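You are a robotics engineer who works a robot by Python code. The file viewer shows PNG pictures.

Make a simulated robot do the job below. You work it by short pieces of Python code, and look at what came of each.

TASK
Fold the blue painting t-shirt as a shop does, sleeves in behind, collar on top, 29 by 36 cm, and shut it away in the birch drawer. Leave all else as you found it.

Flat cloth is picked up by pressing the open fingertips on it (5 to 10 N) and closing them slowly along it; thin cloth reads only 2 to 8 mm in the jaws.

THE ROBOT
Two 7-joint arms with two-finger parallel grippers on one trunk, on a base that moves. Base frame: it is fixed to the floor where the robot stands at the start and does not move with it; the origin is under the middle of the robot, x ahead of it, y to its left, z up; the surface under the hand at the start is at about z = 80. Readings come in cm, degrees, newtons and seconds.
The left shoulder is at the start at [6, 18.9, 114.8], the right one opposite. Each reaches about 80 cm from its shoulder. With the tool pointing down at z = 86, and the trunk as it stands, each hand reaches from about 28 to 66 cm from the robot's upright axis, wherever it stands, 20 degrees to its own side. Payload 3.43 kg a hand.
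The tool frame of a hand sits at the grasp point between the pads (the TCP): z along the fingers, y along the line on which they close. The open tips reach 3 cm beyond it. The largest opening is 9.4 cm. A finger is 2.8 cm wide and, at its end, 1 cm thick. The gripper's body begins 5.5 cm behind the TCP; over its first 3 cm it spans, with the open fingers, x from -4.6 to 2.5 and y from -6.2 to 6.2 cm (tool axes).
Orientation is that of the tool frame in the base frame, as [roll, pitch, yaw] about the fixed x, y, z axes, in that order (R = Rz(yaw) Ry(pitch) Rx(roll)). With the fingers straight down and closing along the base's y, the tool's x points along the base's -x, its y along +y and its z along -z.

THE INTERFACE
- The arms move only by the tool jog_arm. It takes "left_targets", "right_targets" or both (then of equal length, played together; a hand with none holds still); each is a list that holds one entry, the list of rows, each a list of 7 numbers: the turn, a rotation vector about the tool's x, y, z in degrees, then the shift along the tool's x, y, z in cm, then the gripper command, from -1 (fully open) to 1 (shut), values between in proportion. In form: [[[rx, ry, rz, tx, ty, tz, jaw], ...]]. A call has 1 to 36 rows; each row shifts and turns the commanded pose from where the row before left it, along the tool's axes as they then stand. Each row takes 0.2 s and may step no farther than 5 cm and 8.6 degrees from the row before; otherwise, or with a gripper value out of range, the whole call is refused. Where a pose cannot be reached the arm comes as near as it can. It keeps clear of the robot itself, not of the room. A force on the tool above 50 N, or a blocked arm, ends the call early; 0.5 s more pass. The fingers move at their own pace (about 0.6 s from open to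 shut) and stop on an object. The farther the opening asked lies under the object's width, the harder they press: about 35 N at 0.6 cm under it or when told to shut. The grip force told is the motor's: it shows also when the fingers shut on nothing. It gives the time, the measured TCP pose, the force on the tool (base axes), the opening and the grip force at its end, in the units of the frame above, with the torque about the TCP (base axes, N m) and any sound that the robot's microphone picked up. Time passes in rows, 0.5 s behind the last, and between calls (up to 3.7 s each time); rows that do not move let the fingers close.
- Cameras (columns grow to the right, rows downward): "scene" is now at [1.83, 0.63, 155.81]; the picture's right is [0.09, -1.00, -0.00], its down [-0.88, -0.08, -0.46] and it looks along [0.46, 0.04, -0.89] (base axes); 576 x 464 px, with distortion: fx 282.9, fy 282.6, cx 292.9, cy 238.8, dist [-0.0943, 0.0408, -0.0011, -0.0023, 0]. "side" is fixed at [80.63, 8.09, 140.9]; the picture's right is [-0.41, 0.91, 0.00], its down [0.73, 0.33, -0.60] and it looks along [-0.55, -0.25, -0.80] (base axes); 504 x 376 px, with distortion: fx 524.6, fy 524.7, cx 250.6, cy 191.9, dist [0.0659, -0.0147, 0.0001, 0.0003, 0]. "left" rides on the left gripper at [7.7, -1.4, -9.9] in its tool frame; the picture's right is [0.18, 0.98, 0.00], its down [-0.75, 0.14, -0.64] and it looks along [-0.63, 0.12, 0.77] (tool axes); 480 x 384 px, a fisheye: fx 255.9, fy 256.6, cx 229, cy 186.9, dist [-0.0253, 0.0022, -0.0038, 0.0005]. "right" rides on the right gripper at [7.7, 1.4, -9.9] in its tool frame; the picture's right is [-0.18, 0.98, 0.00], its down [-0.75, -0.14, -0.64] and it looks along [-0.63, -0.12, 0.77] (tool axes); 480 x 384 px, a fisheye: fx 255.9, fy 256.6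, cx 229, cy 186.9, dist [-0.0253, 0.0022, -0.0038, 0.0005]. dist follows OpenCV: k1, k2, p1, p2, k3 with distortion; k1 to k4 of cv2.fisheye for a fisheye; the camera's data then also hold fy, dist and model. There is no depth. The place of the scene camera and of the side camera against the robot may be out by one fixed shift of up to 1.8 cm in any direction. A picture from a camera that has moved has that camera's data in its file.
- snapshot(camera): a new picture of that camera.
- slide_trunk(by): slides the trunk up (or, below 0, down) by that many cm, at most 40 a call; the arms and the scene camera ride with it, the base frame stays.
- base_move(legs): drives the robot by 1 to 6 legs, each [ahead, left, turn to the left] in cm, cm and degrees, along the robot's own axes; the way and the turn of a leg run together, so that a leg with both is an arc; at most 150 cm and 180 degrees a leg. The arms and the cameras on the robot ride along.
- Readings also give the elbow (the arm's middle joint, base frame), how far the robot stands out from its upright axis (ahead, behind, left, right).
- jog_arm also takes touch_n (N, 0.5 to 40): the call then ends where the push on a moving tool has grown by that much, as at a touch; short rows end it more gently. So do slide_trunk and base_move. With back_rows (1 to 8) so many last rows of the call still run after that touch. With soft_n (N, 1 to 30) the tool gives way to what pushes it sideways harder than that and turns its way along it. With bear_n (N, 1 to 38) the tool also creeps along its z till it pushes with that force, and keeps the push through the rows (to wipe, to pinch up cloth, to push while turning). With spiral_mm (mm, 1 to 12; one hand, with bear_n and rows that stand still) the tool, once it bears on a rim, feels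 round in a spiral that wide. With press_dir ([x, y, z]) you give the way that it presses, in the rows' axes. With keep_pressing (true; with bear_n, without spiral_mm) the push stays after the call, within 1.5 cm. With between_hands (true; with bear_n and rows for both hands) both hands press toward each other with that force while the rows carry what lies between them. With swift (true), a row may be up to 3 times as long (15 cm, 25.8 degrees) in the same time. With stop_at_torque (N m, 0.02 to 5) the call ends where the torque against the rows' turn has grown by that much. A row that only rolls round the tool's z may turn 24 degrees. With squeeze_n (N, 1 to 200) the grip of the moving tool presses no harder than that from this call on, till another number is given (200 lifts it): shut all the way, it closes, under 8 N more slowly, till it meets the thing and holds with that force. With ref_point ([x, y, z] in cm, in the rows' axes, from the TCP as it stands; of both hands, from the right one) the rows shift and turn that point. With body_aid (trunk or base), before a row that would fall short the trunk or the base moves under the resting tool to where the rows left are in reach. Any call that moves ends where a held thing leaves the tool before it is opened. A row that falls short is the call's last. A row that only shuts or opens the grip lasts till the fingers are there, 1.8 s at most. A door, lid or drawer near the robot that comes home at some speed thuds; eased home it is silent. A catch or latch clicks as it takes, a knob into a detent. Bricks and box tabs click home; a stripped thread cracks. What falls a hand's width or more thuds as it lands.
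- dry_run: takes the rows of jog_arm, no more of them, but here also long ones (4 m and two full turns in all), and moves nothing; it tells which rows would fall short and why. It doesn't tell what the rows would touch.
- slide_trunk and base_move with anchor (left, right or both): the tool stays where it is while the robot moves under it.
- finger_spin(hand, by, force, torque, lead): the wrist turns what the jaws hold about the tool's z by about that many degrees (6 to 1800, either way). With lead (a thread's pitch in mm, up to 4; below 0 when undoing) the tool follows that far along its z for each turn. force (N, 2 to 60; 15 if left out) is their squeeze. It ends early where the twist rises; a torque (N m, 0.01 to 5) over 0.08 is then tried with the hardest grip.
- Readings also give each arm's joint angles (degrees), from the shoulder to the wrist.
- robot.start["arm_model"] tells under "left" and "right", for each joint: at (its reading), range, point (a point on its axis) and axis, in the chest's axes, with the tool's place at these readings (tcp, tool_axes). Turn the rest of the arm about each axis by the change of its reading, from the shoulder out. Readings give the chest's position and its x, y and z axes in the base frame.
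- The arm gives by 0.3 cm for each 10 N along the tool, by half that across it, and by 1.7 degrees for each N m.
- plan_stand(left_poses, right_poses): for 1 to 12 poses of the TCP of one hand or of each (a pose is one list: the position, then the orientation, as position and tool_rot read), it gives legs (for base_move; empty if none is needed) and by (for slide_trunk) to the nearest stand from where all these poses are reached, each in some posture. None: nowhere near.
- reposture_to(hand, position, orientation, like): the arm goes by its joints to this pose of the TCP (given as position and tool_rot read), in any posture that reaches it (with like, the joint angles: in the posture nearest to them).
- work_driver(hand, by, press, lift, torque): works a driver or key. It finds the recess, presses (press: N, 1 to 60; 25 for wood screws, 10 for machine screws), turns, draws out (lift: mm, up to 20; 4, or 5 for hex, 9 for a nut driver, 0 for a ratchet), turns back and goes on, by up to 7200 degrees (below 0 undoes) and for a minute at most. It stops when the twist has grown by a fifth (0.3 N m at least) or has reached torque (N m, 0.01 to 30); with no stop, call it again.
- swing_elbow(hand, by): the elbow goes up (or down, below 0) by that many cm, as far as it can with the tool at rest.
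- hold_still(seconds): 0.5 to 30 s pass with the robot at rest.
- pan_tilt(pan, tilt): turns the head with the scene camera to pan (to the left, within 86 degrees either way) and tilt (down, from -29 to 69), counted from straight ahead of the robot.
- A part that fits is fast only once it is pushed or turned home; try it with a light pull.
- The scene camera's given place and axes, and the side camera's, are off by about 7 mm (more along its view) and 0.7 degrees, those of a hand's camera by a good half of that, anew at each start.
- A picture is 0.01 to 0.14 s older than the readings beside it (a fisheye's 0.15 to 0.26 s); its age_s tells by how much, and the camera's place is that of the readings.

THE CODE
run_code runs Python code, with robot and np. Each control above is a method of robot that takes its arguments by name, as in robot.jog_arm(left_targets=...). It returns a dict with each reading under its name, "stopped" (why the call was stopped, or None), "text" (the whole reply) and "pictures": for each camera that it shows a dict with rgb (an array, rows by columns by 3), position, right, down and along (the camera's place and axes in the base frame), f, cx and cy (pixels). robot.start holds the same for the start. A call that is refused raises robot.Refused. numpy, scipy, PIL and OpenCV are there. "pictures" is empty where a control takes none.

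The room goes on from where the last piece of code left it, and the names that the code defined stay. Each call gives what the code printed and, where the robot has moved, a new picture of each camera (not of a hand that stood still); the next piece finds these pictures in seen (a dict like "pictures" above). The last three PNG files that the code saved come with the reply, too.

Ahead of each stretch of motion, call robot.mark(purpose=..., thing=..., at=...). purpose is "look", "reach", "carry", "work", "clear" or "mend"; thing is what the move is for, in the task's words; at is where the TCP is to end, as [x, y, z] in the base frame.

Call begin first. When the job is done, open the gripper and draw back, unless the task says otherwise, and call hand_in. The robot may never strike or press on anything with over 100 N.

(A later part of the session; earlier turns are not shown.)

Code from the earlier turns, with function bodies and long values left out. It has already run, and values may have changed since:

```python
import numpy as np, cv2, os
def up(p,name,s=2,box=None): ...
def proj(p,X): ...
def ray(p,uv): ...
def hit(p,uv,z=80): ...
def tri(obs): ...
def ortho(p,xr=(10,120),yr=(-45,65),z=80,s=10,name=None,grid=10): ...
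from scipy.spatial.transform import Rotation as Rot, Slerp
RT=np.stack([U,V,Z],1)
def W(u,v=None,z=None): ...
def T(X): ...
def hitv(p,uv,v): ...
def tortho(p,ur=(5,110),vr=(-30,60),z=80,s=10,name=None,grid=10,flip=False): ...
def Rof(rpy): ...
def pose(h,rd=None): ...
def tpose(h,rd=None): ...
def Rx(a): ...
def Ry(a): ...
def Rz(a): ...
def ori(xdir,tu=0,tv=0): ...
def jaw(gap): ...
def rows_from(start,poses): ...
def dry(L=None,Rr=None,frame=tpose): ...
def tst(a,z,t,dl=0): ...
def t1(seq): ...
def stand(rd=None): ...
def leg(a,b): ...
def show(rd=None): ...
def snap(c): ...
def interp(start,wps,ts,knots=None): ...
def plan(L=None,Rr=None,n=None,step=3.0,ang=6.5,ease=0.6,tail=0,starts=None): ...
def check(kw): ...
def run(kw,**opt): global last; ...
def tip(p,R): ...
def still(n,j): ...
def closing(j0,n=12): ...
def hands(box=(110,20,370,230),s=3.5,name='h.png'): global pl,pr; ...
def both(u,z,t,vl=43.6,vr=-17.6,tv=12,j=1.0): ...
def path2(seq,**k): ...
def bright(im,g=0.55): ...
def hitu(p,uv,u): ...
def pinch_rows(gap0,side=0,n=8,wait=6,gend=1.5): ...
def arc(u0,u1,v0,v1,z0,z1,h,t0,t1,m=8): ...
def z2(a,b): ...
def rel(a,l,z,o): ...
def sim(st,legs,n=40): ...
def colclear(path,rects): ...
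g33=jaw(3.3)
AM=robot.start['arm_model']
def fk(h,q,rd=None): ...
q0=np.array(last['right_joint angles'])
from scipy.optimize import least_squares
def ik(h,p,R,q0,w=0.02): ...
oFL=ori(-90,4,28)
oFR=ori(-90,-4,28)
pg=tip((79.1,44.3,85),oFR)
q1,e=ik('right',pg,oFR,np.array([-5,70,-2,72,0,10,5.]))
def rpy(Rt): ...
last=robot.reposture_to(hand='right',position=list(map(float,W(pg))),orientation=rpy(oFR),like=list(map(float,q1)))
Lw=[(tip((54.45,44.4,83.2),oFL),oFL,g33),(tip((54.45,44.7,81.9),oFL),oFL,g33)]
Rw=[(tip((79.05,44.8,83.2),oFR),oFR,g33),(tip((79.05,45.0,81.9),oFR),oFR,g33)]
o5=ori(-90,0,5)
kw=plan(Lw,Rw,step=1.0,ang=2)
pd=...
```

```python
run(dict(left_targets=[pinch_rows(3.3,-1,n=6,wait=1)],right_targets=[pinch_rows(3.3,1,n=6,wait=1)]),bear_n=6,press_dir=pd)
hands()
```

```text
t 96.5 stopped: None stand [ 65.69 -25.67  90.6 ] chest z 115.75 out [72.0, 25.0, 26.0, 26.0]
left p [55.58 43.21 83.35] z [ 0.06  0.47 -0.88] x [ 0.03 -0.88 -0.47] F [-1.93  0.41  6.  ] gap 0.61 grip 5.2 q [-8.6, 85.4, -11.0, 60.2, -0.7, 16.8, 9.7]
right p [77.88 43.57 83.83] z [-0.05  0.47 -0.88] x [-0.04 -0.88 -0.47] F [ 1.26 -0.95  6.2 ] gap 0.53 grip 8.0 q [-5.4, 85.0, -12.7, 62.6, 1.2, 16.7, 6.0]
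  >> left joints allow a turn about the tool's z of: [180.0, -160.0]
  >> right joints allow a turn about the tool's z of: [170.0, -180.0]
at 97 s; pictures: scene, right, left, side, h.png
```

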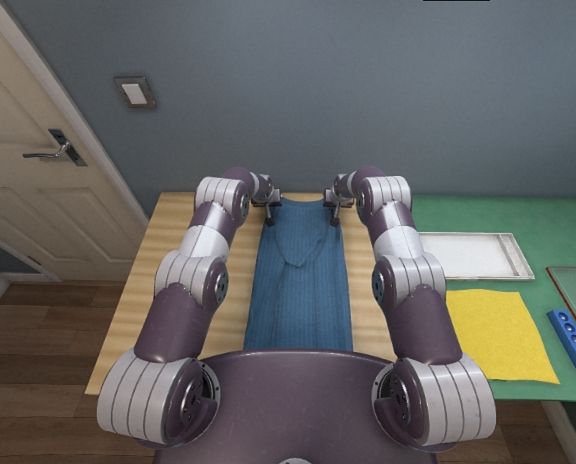

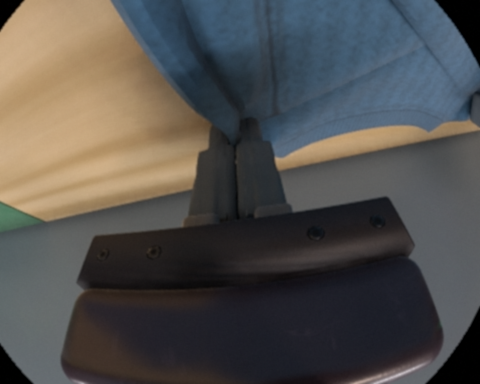

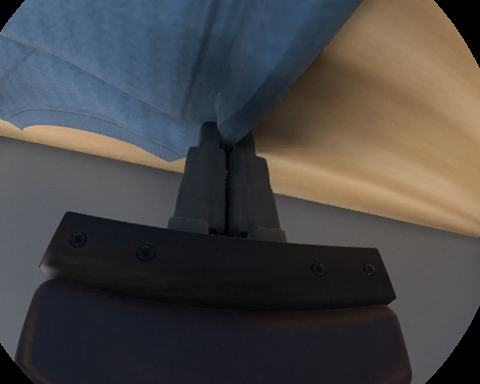

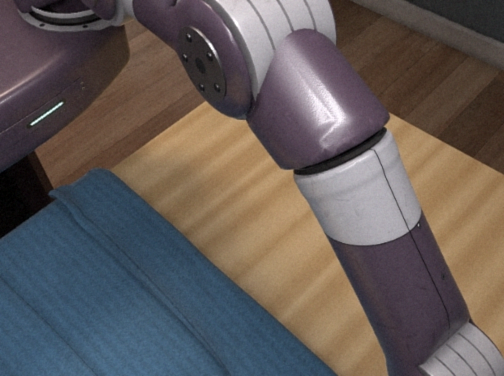

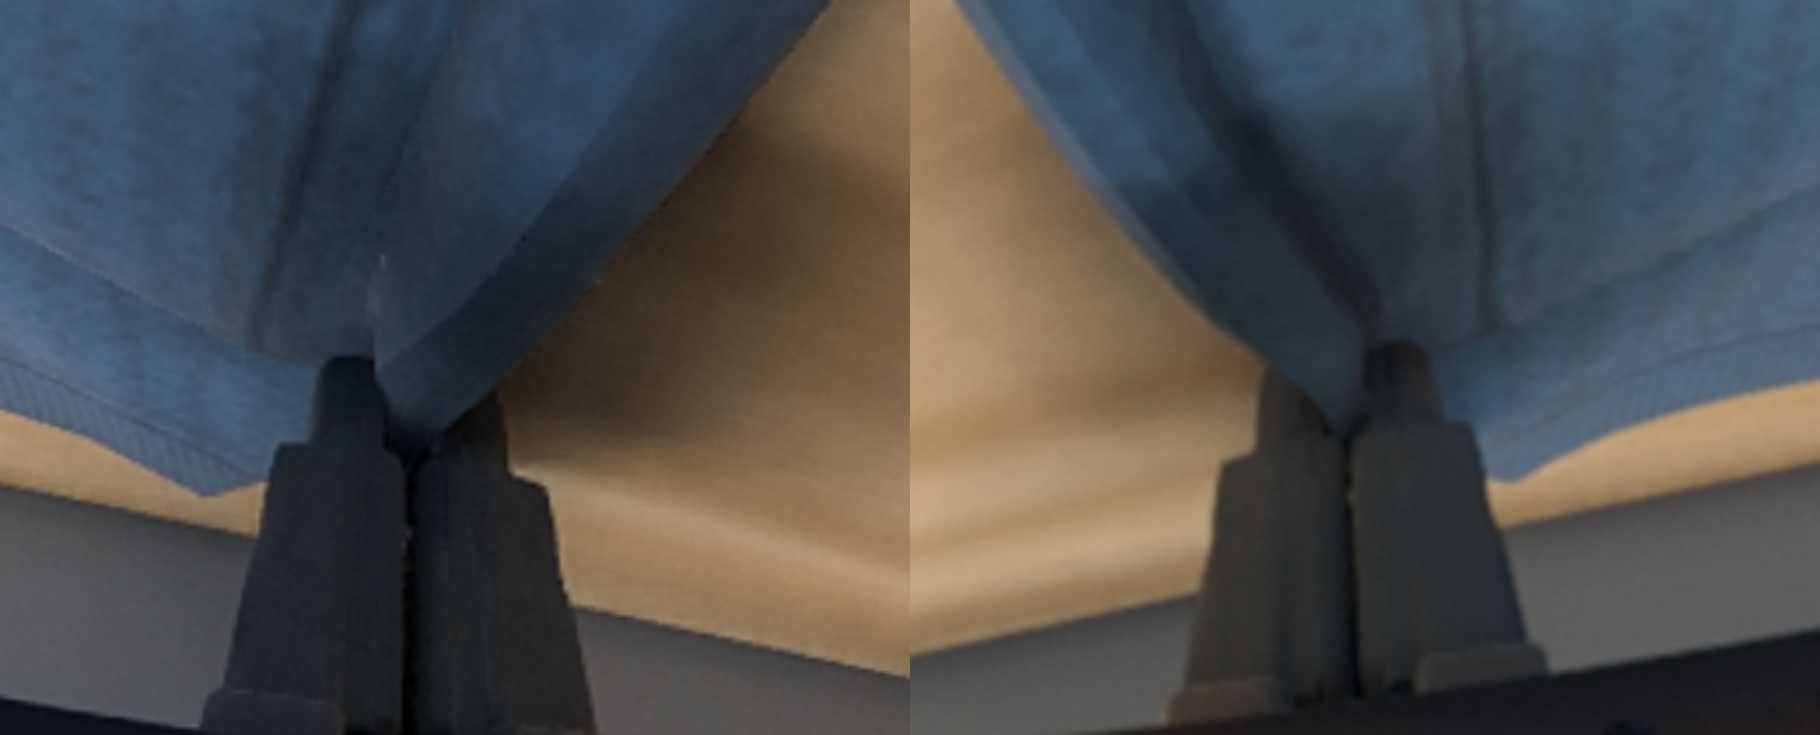

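```python
robot.mark(purpose="work",thing="blue painting t-shirt, collar half",at=list(map(float,W(54,-16.5,85))))
def pair(v,z,t,uc,half=10.95,tu=0,j=1.0,dv=0.2):
    a=ori(-90,tu,t);b=ori(-90,-tu,t)
    return (tip((uc-half,v-dv,z),a),a,j),(tip((uc+half,v+dv,z),b),b,j)
def pairs(seq,**k):
    s=[pair(*q) for q in seq];return plan([a for a,b in s],[b for a,b in s],**k)
kw=pairs([(42.5,84.5,27,66.75,11.0,4),(33,94.5,17,66.5,11.1,3),(23.5,101.5,5,66.2,11.2,2)],step=2.0)
for k in kw: kw[k][0]=still(2,1.0)+kw[k][0]
if check(kw):
    run(kw);hands((0,0,480,300),2)
    S=snap('scene');up(bright(S['rgb'],0.7),'s.png',4,(170,130,430,370))
```

```text
left_targets 19 max ang 2.3 step 2.4
right_targets 19 max ang 2.3 step 2.4
every row is in reach
t 100.8 stopped: None stand [ 65.69 -25.67  90.6 ] chest z 115.75 out [53.0, 25.0, 27.0, 26.0]
left p [ 55.14  23.06 104.34] z [ 0.04  0.08 -1.  ] x [ 0.01 -1.   -0.08] F [ 0.16 -0.16 -0.2 ] gap 0.59 grip 4.7 q [-11.1, 36.0, -8.3, 106.0, 1.6, 41.1, 9.8]
right p [ 77.56  23.3  104.14] z [-0.04  0.09 -1.  ] x [-0.01 -1.   -0.09] F [-0.19 -0.06 -0.5 ] gap 0.53 grip 7.4 q [-8.0, 36.4, -10.0, 108.3, 2.3, 39.7, 7.0]
  >> left joints allow a turn about the tool's z of: [180.0, -160.0]
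  >> right joints allow a turn about the tool's z of: [160.0, -180.0]
at 102 s; pictures: scene, right, left, side, h.png, s.png
```

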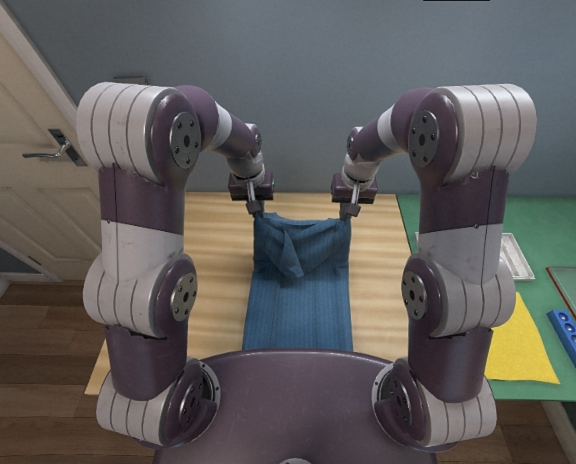

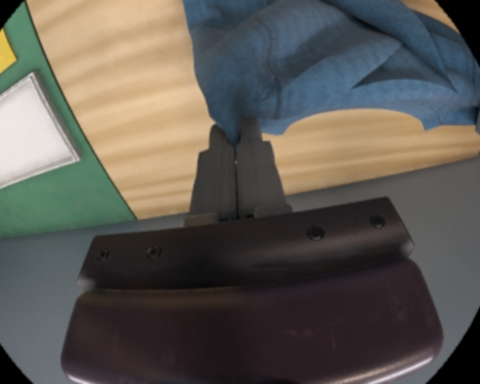

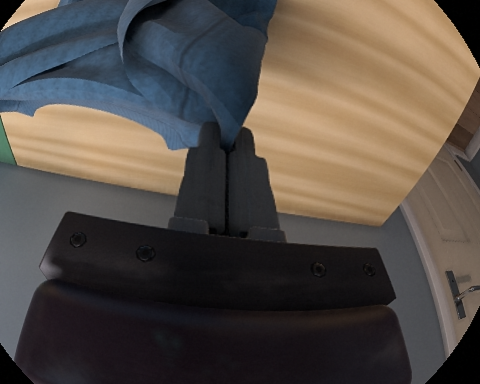

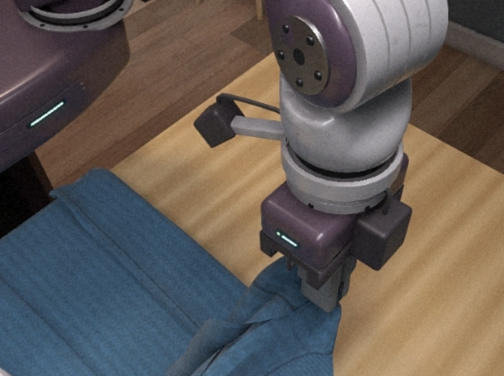

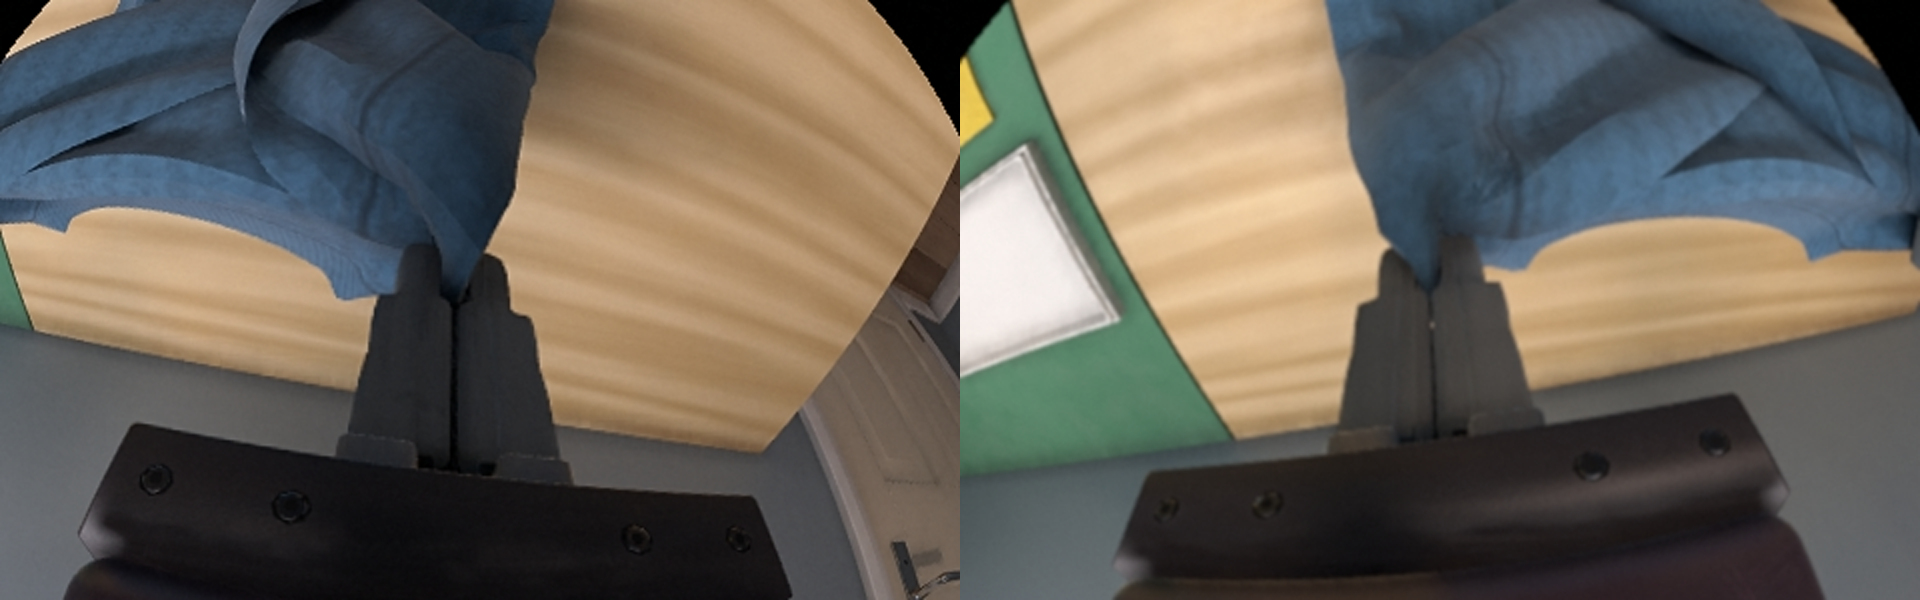

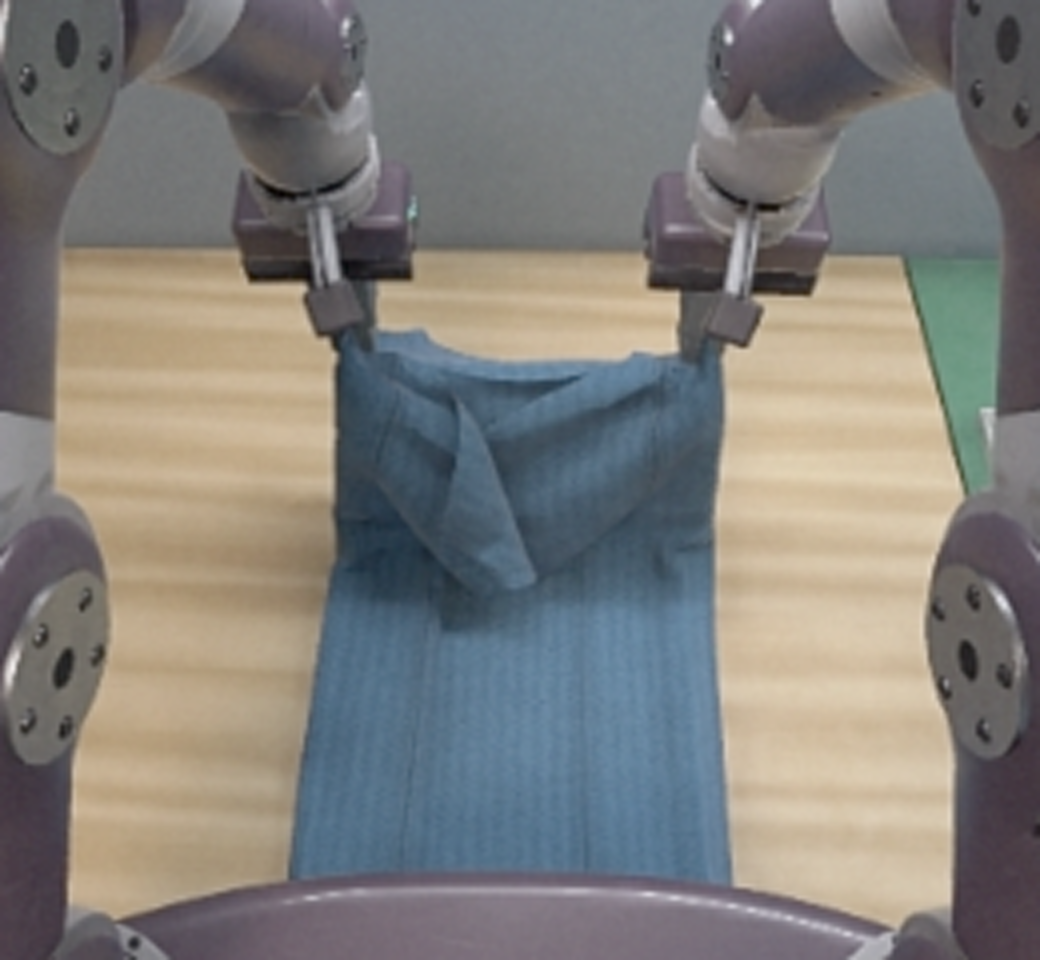

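```python
st=stand()
last=robot.base_move(legs=[leg(st,(st[0]-0.6,st[1]-24,90.3))]);show()
hands((0,0,480,300),2)
S=snap('scene');tortho(S,(35,100),(-35,45),z=80.6,s=12,name='o1.png')
```

```text
t 103.5 stopped: None stand [ 64.86 -50.3   90.1 ] chest z 115.72 out [53.0, 24.0, 27.0, 26.0]
left p [ 54.76  -0.76 104.17] z [ 0.03  0.08 -1.  ] x [ 0.   -1.   -0.08] F [ 0.25 -0.44 -0.3 ] gap 0.59 grip 4.4 q [-11.1, 36.2, -8.3, 105.7, 1.7, 41.2, 9.8]
right p [ 77.2   -0.6  104.04] z [-0.04  0.09 -1.  ] x [-0.01 -1.   -0.09] F [-0.22  0.03 -0.5 ] gap 0.5 grip 7.0 q [-8.0, 36.6, -10.1, 108.0, 2.3, 39.9, 7.0]
at 106 s; pictures: scene, right, left, side, h.png, o1.png
```

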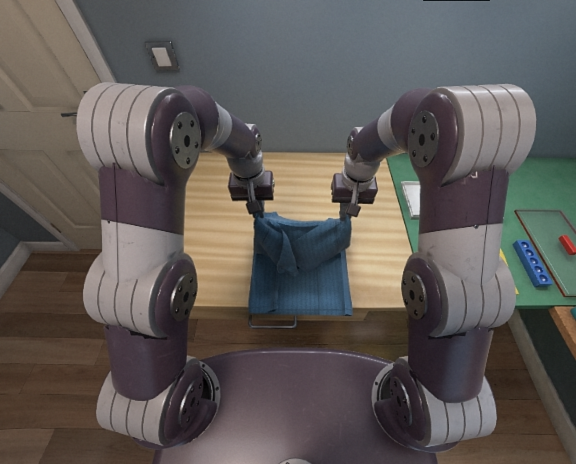

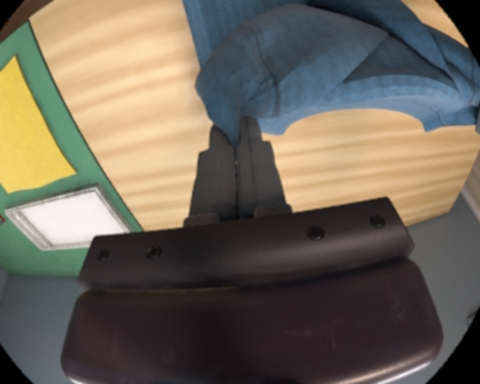

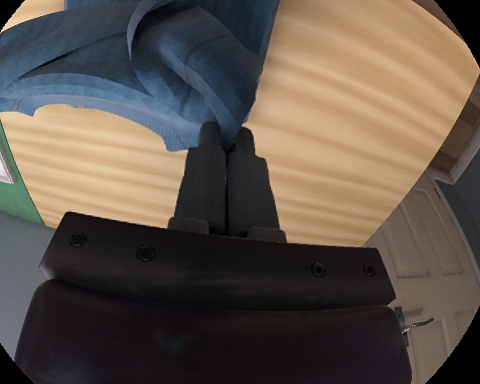

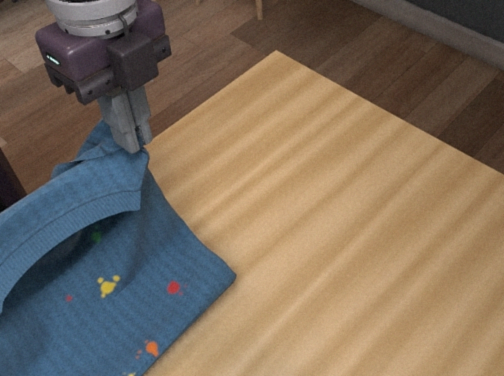

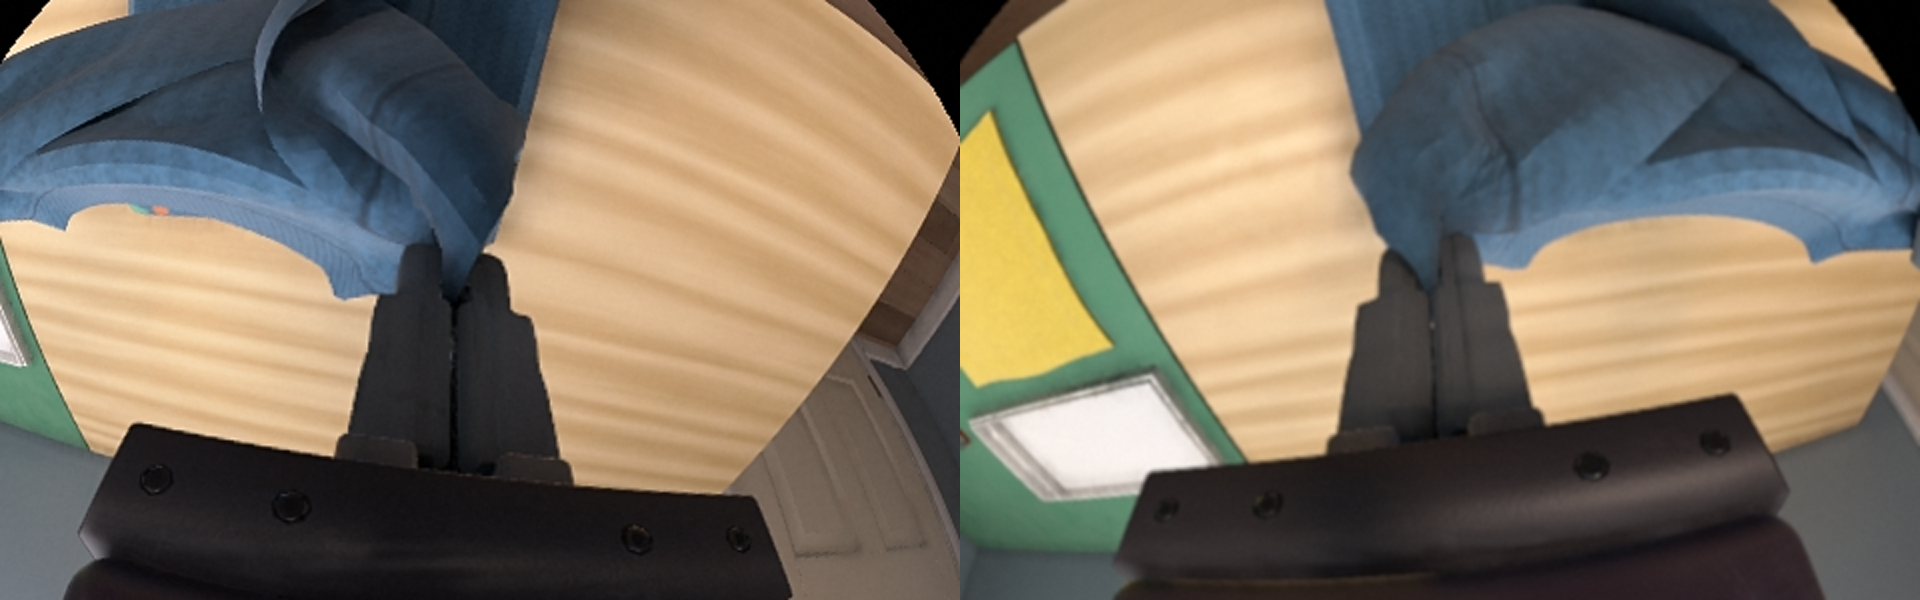

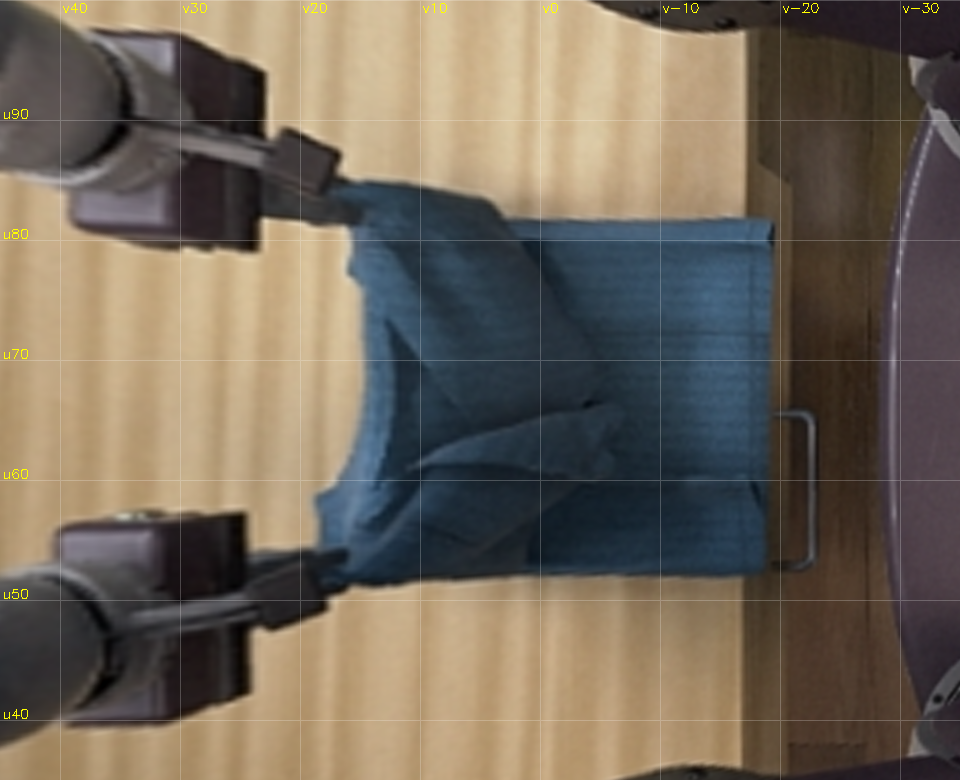

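```python
def shoulder(h,st=None):
    st=stand() if st is None else st
    return np.array(st[:2])+Rz(st[2])[:2,:2]@np.array([6.3,18.85 if h=='left' else -18.95])
def inplane(h,p,t,st=None,yref=(-1,0,0),k=1.0):
    d=np.asarray(p[:2],float)-shoulder(h,st);d/=np.linalg.norm(d)
    d=k*d+(1-k)*np.array([0,1.]);d/=np.linalg.norm(d)
    s,c=np.sin(np.radians(t)),np.cos(np.radians(t));z=np.array([s*d[0],s*d[1],-c])
    y=np.array(yref,float);y-=(y@z)*z;y/=np.linalg.norm(y)
    return np.stack([np.cross(y,z),y,z],1)
def pair2(v,z,t,uc,half=11.2,j=1.0,st=None,k=1.0):
    out=[]
    for h,sg in(('left',-1),('right',1)):
        p=(uc+sg*half,v+sg*0.1,z);o=inplane(h,p,t,st,k=k);out.append((tip(p,o),o,j))
    return out
def pairs2(seq,**k):
    s=[pair2(*q) for q in seq];return plan([a for a,b in s],[b for a,b in s],**k)
print('fold corner',T(hit(snap('side'),[(236,277)],81)))
st2=(64.9,-70.5,90)
kw=pairs2([(-1.2,100.6,22,65.9),(-2,100,40,65.8,11.2,1.0,st2)],step=2,ang=4)
if check(kw):
    run(kw)
    last=robot.base_move(legs=[leg(stand(),st2)],anchor='both');show()
    hands((0,0,480,300),2)
    S=snap('scene');up(bright(S['rgb'],0.7),'s.png',5,(190,120,410,300))
```

```text
fold corner [[51.79 10.22 81.  ]]
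left_targets 11 max ang 4.3 step 0.5
right_targets 11 max ang 4.3 step 0.4
every row is in reach
t 110.0 stopped: None stand [ 64.86 -50.32  90.1 ] chest z 115.01 out [49.0, 24.0, 27.0, 27.0]
left p [ 54.36  -4.09 102.53] z [ 0.09  0.61 -0.79] x [-0.   -0.79 -0.61] F [ 0.16 -0.16  0.2 ] gap 0.59 grip 4.7 q [-13.5, -15.0, 60.9, 99.3, -136.1, 4.6, 146.6]
right p [ 77.18  -3.88 102.49] z [-0.07  0.62 -0.79] x [ 0.   -0.79 -0.62] F [-0.76 -0.57  0.3 ] gap 0.5 grip 7.0 q [-11.0, -16.0, 61.8, 99.3, -136.7, 4.7, 145.6]
  >> left joints allow a turn about the tool's z of: [340.0, -40.0]
  >> right joints allow a turn about the tool's z of: [40.0, -340.0]
t 113.2 stopped: None stand [ 64.95 -61.42  90.1 ] chest z 115.0 out [61.0, 26.0, 27.0, 26.0]
left p [ 54.35  -4.13 102.52] z [ 0.09  0.61 -0.79] x [-0.   -0.79 -0.61] F [ 0.13 -0.06  0.  ] gap 0.59 grip 4.8 q [-9.4, 23.7, 22.6, 95.9, -128.3, 0.8, 135.6]
right p [ 77.16  -3.97 102.47] z [-0.06  0.62 -0.79] x [-0.   -0.79 -0.62] F [-1.08 -0.88  0.3 ] gap 0.5 grip 7.7 q [-7.8, 23.5, 22.7, 96.3, -126.4, 1.5, 132.7]
  >> cut short: leg 1
at 114 s; pictures: scene, right, left, side, h.png, s.png
```

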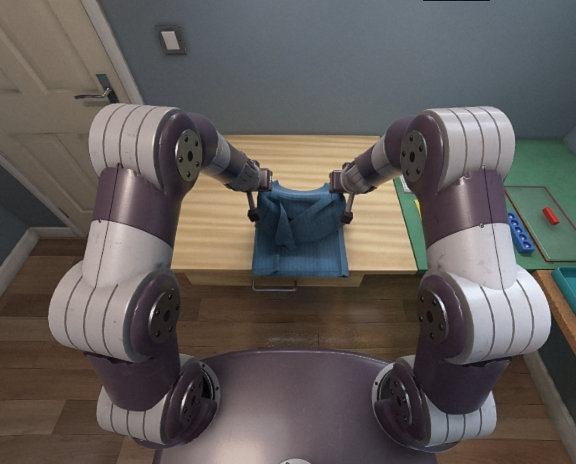

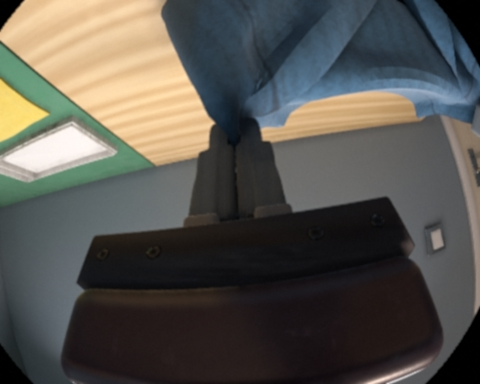

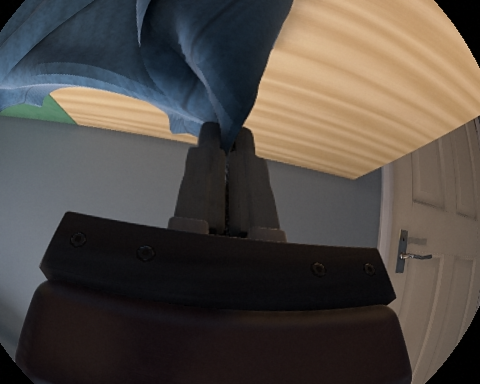

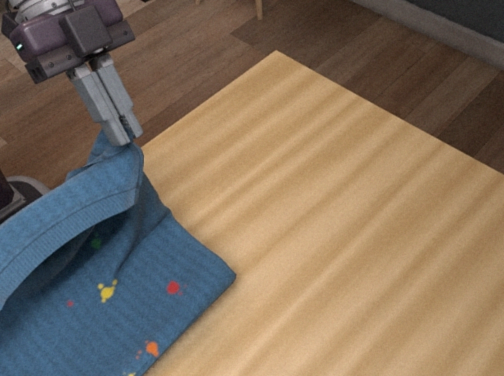

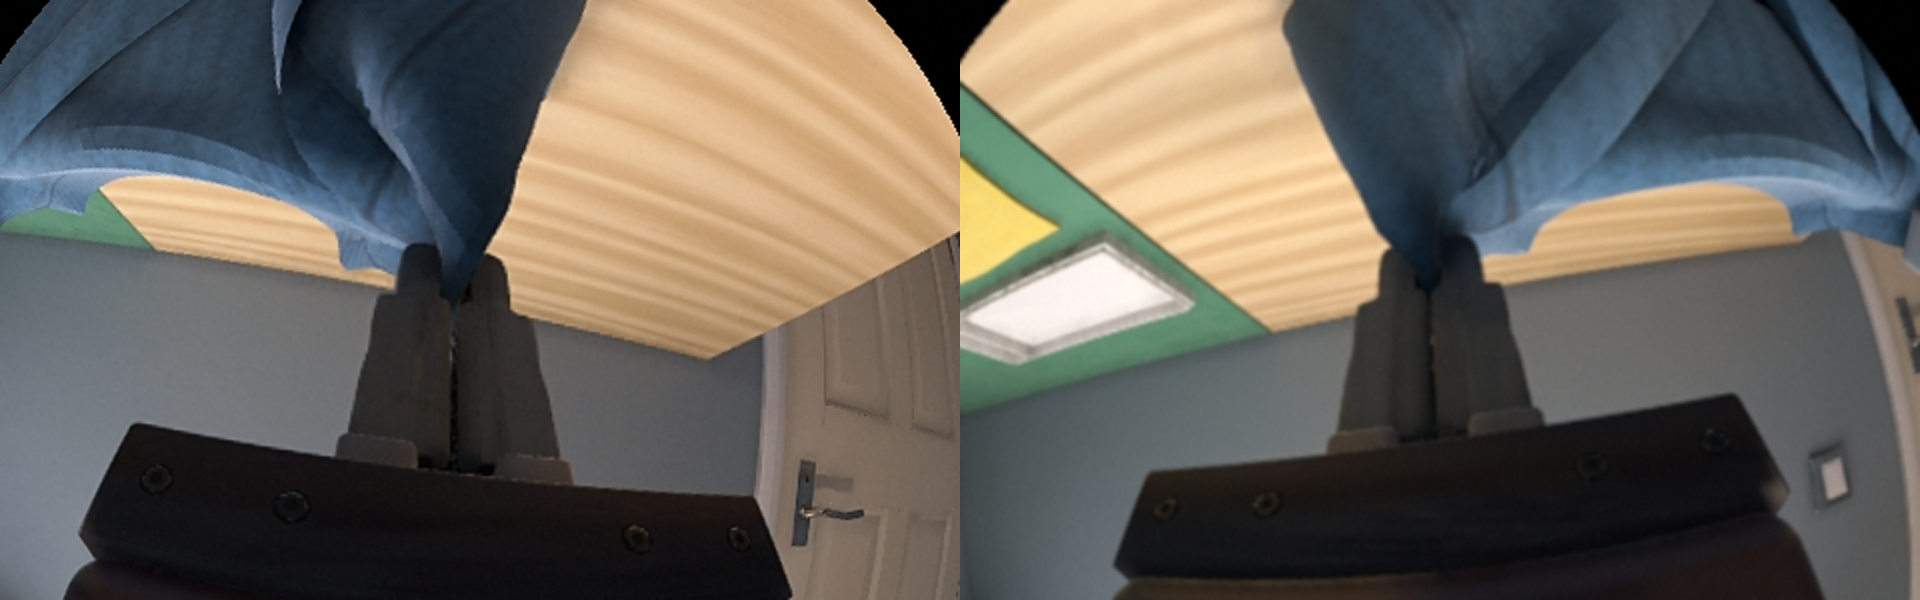

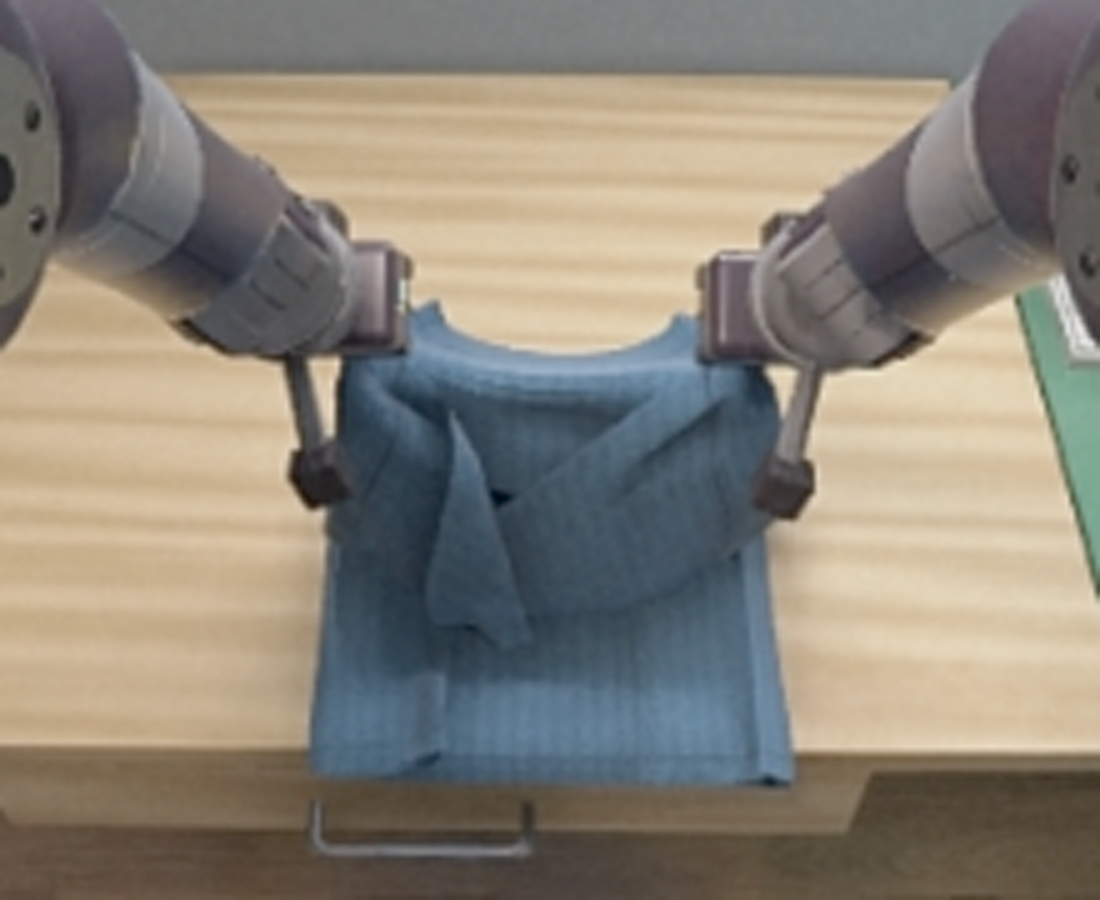

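```python
D=snap('side');print('fold corner, red spot, table edge',T(hit(D,[(236,277),(174,288),(160,139)],81.2)))
def camclear(seq):
    # least height of camera/body over the table footprint (v>-18.5) along waypoints
    out=[]
    for q in seq:
        (p,R,_),_r=pair2(*q)
        pts=[p+R@np.array(c) for c in [(7.7+2.2,0,-9.9+2.2),(7.7+2.2,0,-12),(2.5,0,-5.5),(4.5,0,-14)]]
        out.append([(round(x[1],1),round(x[2],1)) for x in pts])
    return out
for k0 in (1.0,1.6,2.2,2.8):
  for t0 in (36,42):
    seq=[(0,102,t0,65.9,11.2,1.0,None,k0),(5,105,55,66.0,11.2,1.0,None,k0),(13,108.5,80,66.1,11.2,1.0,None,1.0)]
    kw=pairs2(seq,step=1.5,ang=3)
    print(k0,t0,len(kw['left_targets'][0]),robot.dry_run(**kw)['text'][:170])
```

```text
fold corner, red spot, table edge [[ 51.86  10.3   81.2 ]
 [ 58.2    5.64  81.2 ]
 [ 42.54 -14.73  81.2 ]]
1.0 36 20 every row is in reach
1.0 42 17 every row is in reach
1.6 36 20 right hand would fall short: row 15 (row 15: joint 3 at its end (1 is at the shoulder); short by 0.5 cm and 2.0 degrees; another posture of the arm reaches the last pose;
1.6 42 18 every row is in reach
2.2 36 21 every row is in reach
2.2 42 19 every row is in reach
2.8 36 23 every row is in reach
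2.8 42 21 every row is in reach
at 114 s; pictures: scene, side
```

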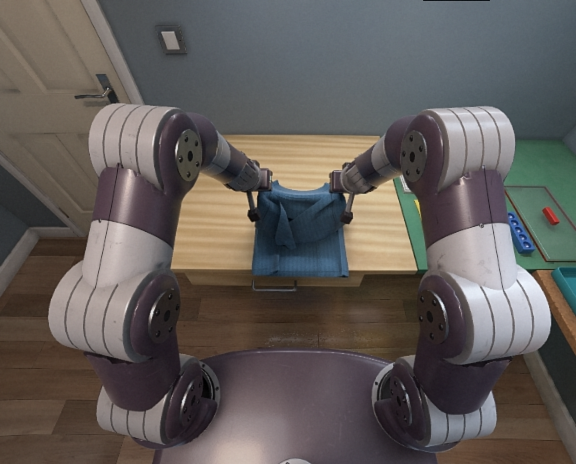

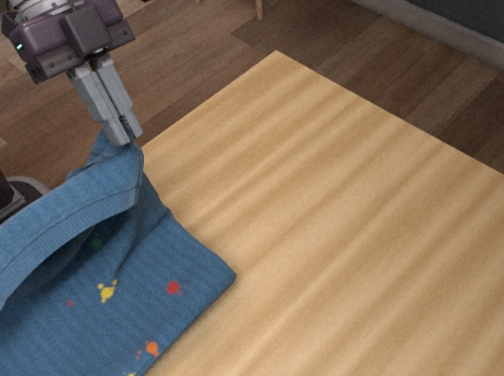

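```python
def ext(kw,seq,seq2):
    e=pair2(*seq[-1]);s=[pair2(*q) for q in seq2]
    k2={k:[list(v[0])] for k,v in kw.items()}
    k2['left_targets'][0]+=rows_from(e[0][:2],[a for a,b in s]);k2['right_targets'][0]+=rows_from(e[1][:2],[b for a,b in s]);return k2
for k0,t0 in [(1.0,42),(1.6,42),(2.2,42),(2.2,36),(2.8,42),(2.8,36)]:
    seq=[(0,102,t0,65.9,11.2,1.0,None,k0),(5,105,55,66.0,11.2,1.0,None,k0),(13,108.5,80,66.1,11.2,1.0,None,1.0)]
    kw=pairs2(seq,step=1.5,ang=3)
    seq2=[(0,99,78,65.8),(-9,91,78,65.7),(-15,86,82,65.6),(-16,85,88,65.6),(-16,85,94,65.6),(-16,85,100,65.6),(-16,85,106,65.6)]
    print(k0,t0,len(kw['left_targets'][0]),robot.dry_run(**ext(kw,seq,seq2))['text'][:210])
for q,c in zip(seq2,camclear(seq2)): print(q,c)
```

```text
1.0 42 17 every row is in reach
1.6 42 18 every row is in reach
2.2 42 19 every row is in reach
2.2 36 21 every row is in reach
2.8 42 21 every row is in reach
2.8 36 23 every row is in reach
(0, 99, 78, 65.8) [(np.float64(-12.5), np.float64(91.5)), (np.float64(-16.7), np.float64(92.4)), (np.float64(-8.8), np.float64(98.3)), (np.float64(-17.5), np.float64(98.1))]
(-9, 91, 78, 65.7) [(np.float64(-21.5), np.float64(83.5)), (np.float64(-25.6), np.float64(84.4)), (np.float64(-17.8), np.float64(90.3)), (np.float64(-26.4), np.float64(90.1))]
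(-15, 86, 82, 65.6) [(np.float64(-26.9), np.float64(77.7)), (np.float64(-31.1), np.float64(78.3)), (np.float64(-23.7), np.float64(84.7)), (np.float64(-32.2), np.float64(83.9))]
(-16, 85, 88, 65.6) [(np.float64(-26.9), np.float64(75.5)), (np.float64(-31.1), np.float64(75.6)), (np.float64(-24.5), np.float64(82.8)), (np.float64(-32.9), np.float64(81.1))]
(-16, 85, 94, 65.6) [(np.float64(-25.8), np.float64(74.4)), (np.float64(-30.0), np.float64(74.1)), (np.float64(-24.2), np.float64(81.9)), (np.float64(-32.4), np.float64(79.3))]
(-16, 85, 100, 65.6) [(np.float64(-24.7), np.float64(73.4)), (np.float64(-28.8), np.float64(72.7)), (np.float64(-23.8), np.float64(81.1)), (np.float64(-31.7), np.float64(77.6))]
(-16, 85, 106, 65.6) [(np.float64(-23.4), np.float64(72.6)), (np.float64(-27.4), np.float64(71.4)), (np.float64(-23.4), np.float64(80.3)), (np.float64(-30.8), np.float64(76.0))]
at 114 s; pictures: scene, side
```

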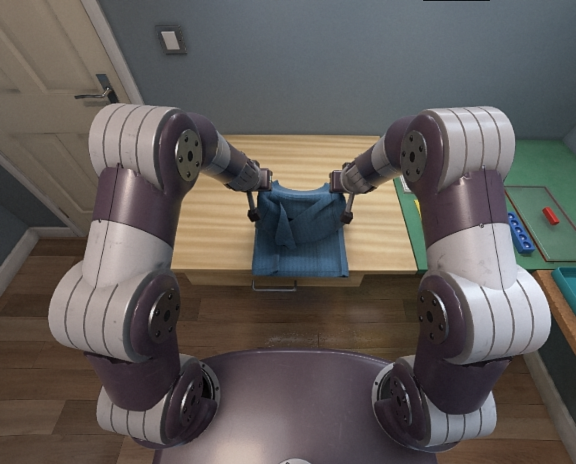

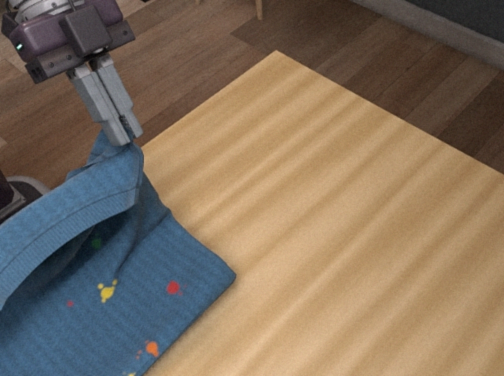

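```python
robot.mark(purpose="mend",thing="blue painting t-shirt, cross fold",at=list(map(float,W(55,10,109))))
seq=[(0.5,102.3,42,65.9,11.2,1.0,None,2.0),(5.5,105.5,56,66.0,11.2,1.0,None,2.0),(13.5,108.5,88,66.1,11.2,1.0,None,1.0)]
kw=pairs2(seq,step=1.5,ang=3)
if check(kw):
    run(kw);hands((0,0,480,300),2)
    S=snap('scene');up(bright(S['rgb'],0.7),'s.png',5,(190,120,410,300))
```

```text
left_targets 22 max ang 3.4 step 1.1
right_targets 22 max ang 3.3 step 1.1
every row is in reach
t 120.2 stopped: None stand [ 64.95 -61.39  90.1 ] chest z 115.33 out [76.0, 26.0, 27.0, 26.0]
left p [ 54.51  10.41 108.64] z [ 0.13  0.99 -0.03] x [-0.   -0.03 -1.  ] F [ 0.   0.  -0.1] gap 0.59 grip 3.9 q [-7.3, 28.5, 84.9, 6.1, -0.4, -27.7, 0.5]
right p [ 77.6   10.65 108.59] z [-0.09  1.   -0.04] x [-0.   -0.04 -1.  ] F [-1.2  -1.14  1.2 ] gap 0.5 grip 7.6 q [-5.4, 36.7, 42.1, 60.7, 0.4, -47.4, 0.1]
  >> left joints allow a turn about the tool's z of: [170.0, -170.0]
  >> right joints allow a turn about the tool's z of: [170.0, -170.0]
at 121 s; pictures: scene, right, left, side, h.png, s.png
```

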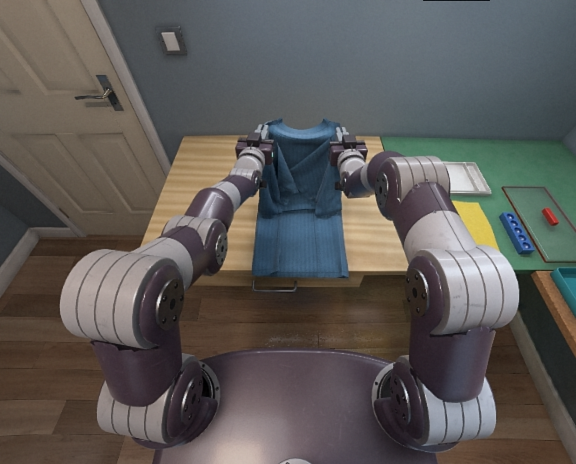

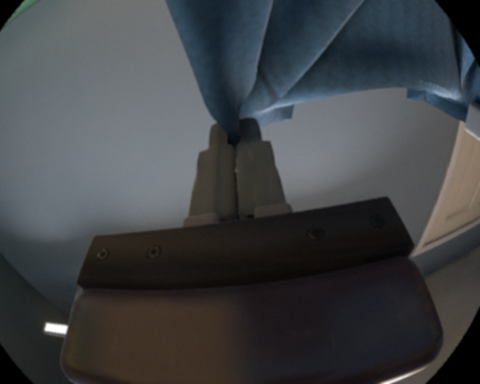

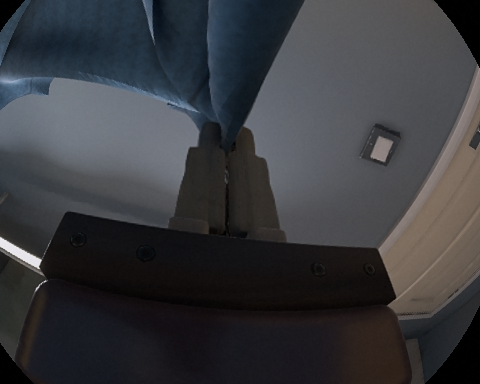

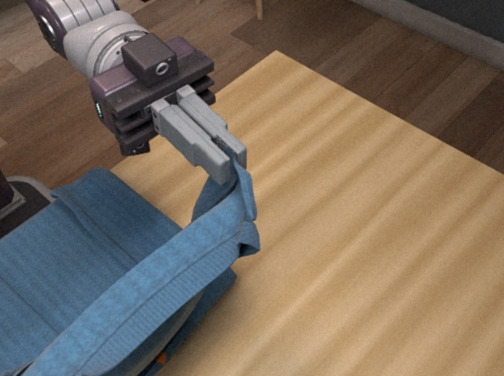

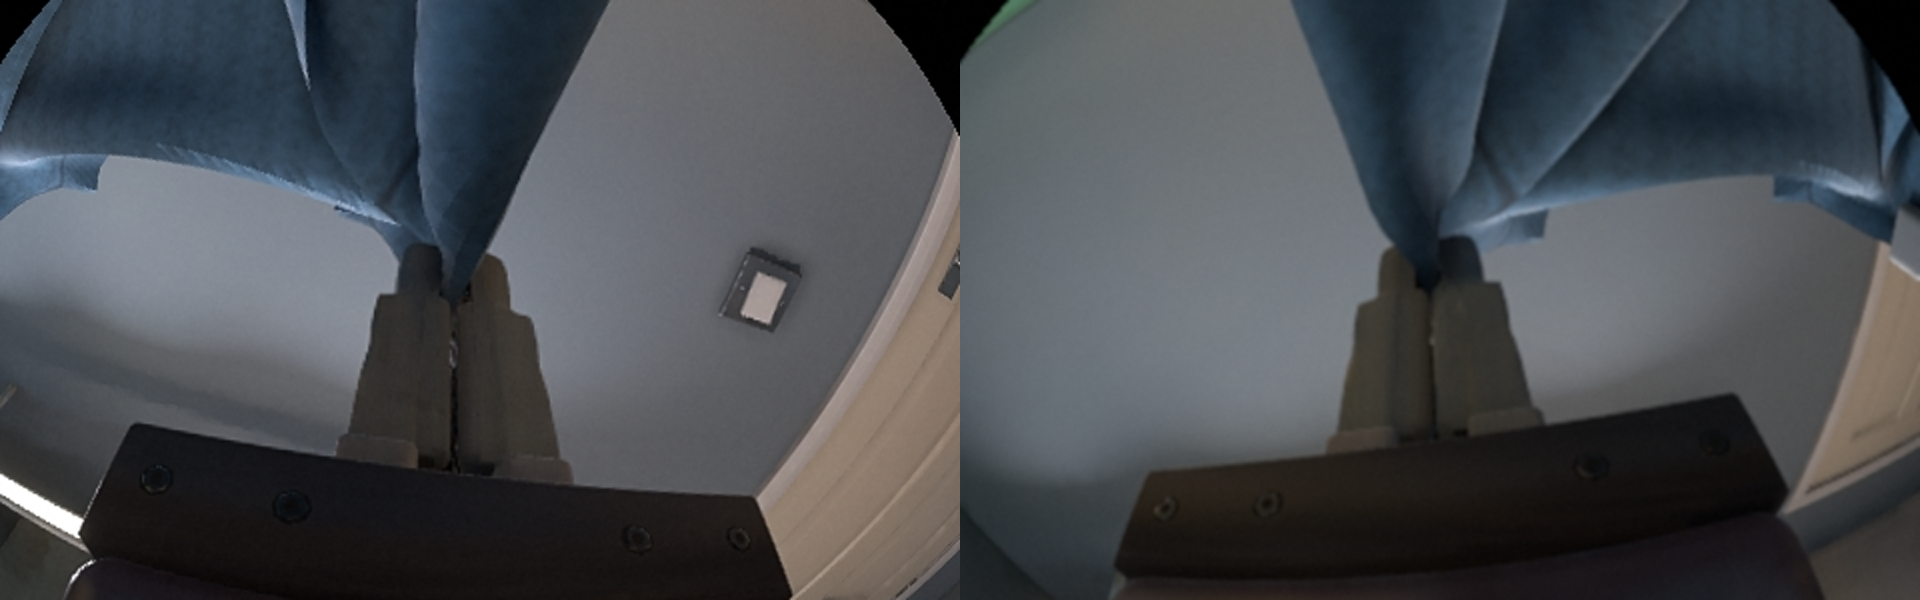

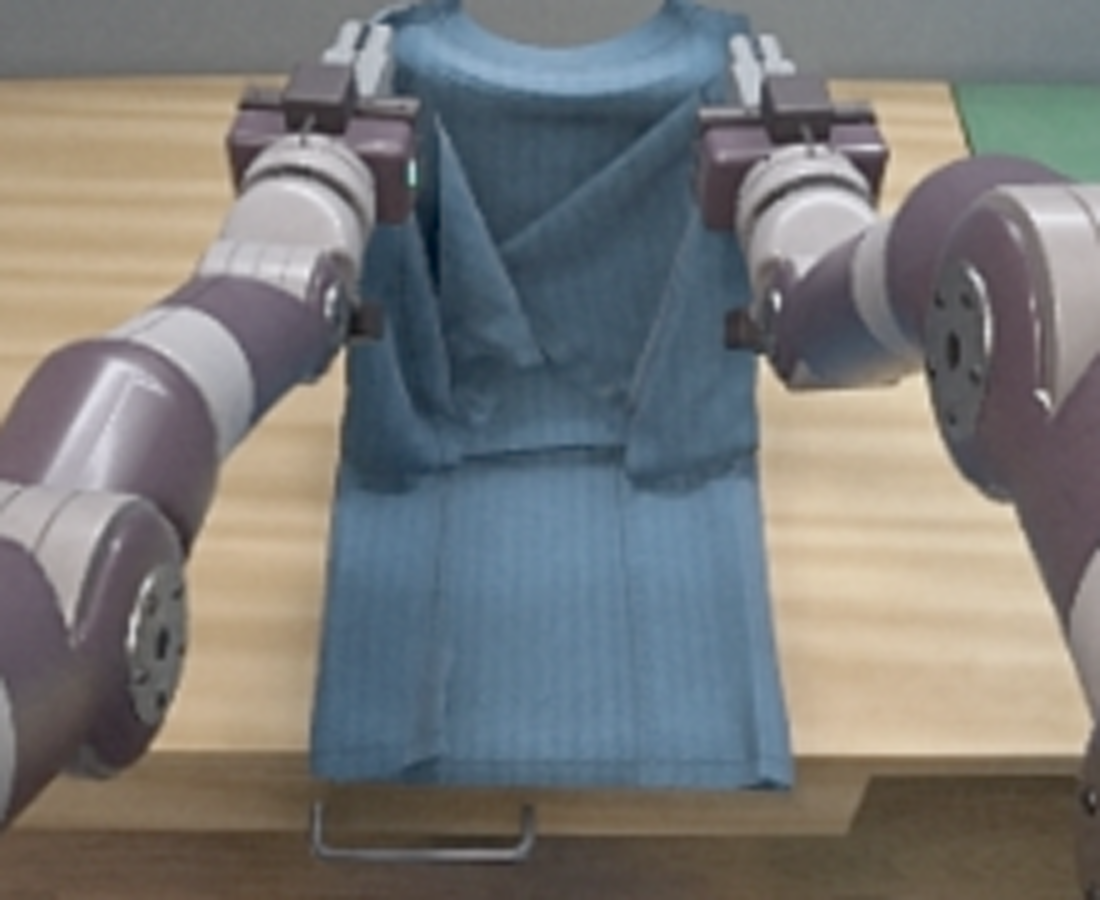

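```python
kw=pairs2([(21.5,108.5,88,66.3)],step=1.5)
if check(kw):
    run(kw)
    S=snap('scene');up(bright(S['rgb'],0.7),'s.png',5,(190,110,410,300))
    D=snap('side');up(D,'d.png',2.5)
```

```text
left_targets 7 max ang 0.1 step 1.5
right_targets 7 max ang 0.1 step 1.5
every row is in reach
t 122.5 stopped: None stand [ 64.95 -61.4   90.1 ] chest z 115.35 out [83.0, 26.0, 27.0, 26.0]
left p [ 54.77  18.42 108.58] z [ 0.12  0.99 -0.03] x [-0.   -0.03 -1.  ] F [ 0.13 -0.06  0.1 ] gap 0.59 grip 4.2 q [-6.7, 55.5, 45.1, 15.2, -0.7, -23.9, 0.7]
right p [ 77.7   18.58 108.63] z [-0.08  1.   -0.03] x [ 0.   -0.03 -1.  ] F [-1.27 -1.26  1.1 ] gap 0.5 grip 6.7 q [-4.7, 57.5, 27.1, 39.9, 0.1, -32.8, -0.2]
  >> left joints allow a turn about the tool's z of: [170.0, -170.0]
  >> right joints allow a turn about the tool's z of: [170.0, -170.0]
at 124 s; pictures: scene, right, left, side, s.png, d.png
```

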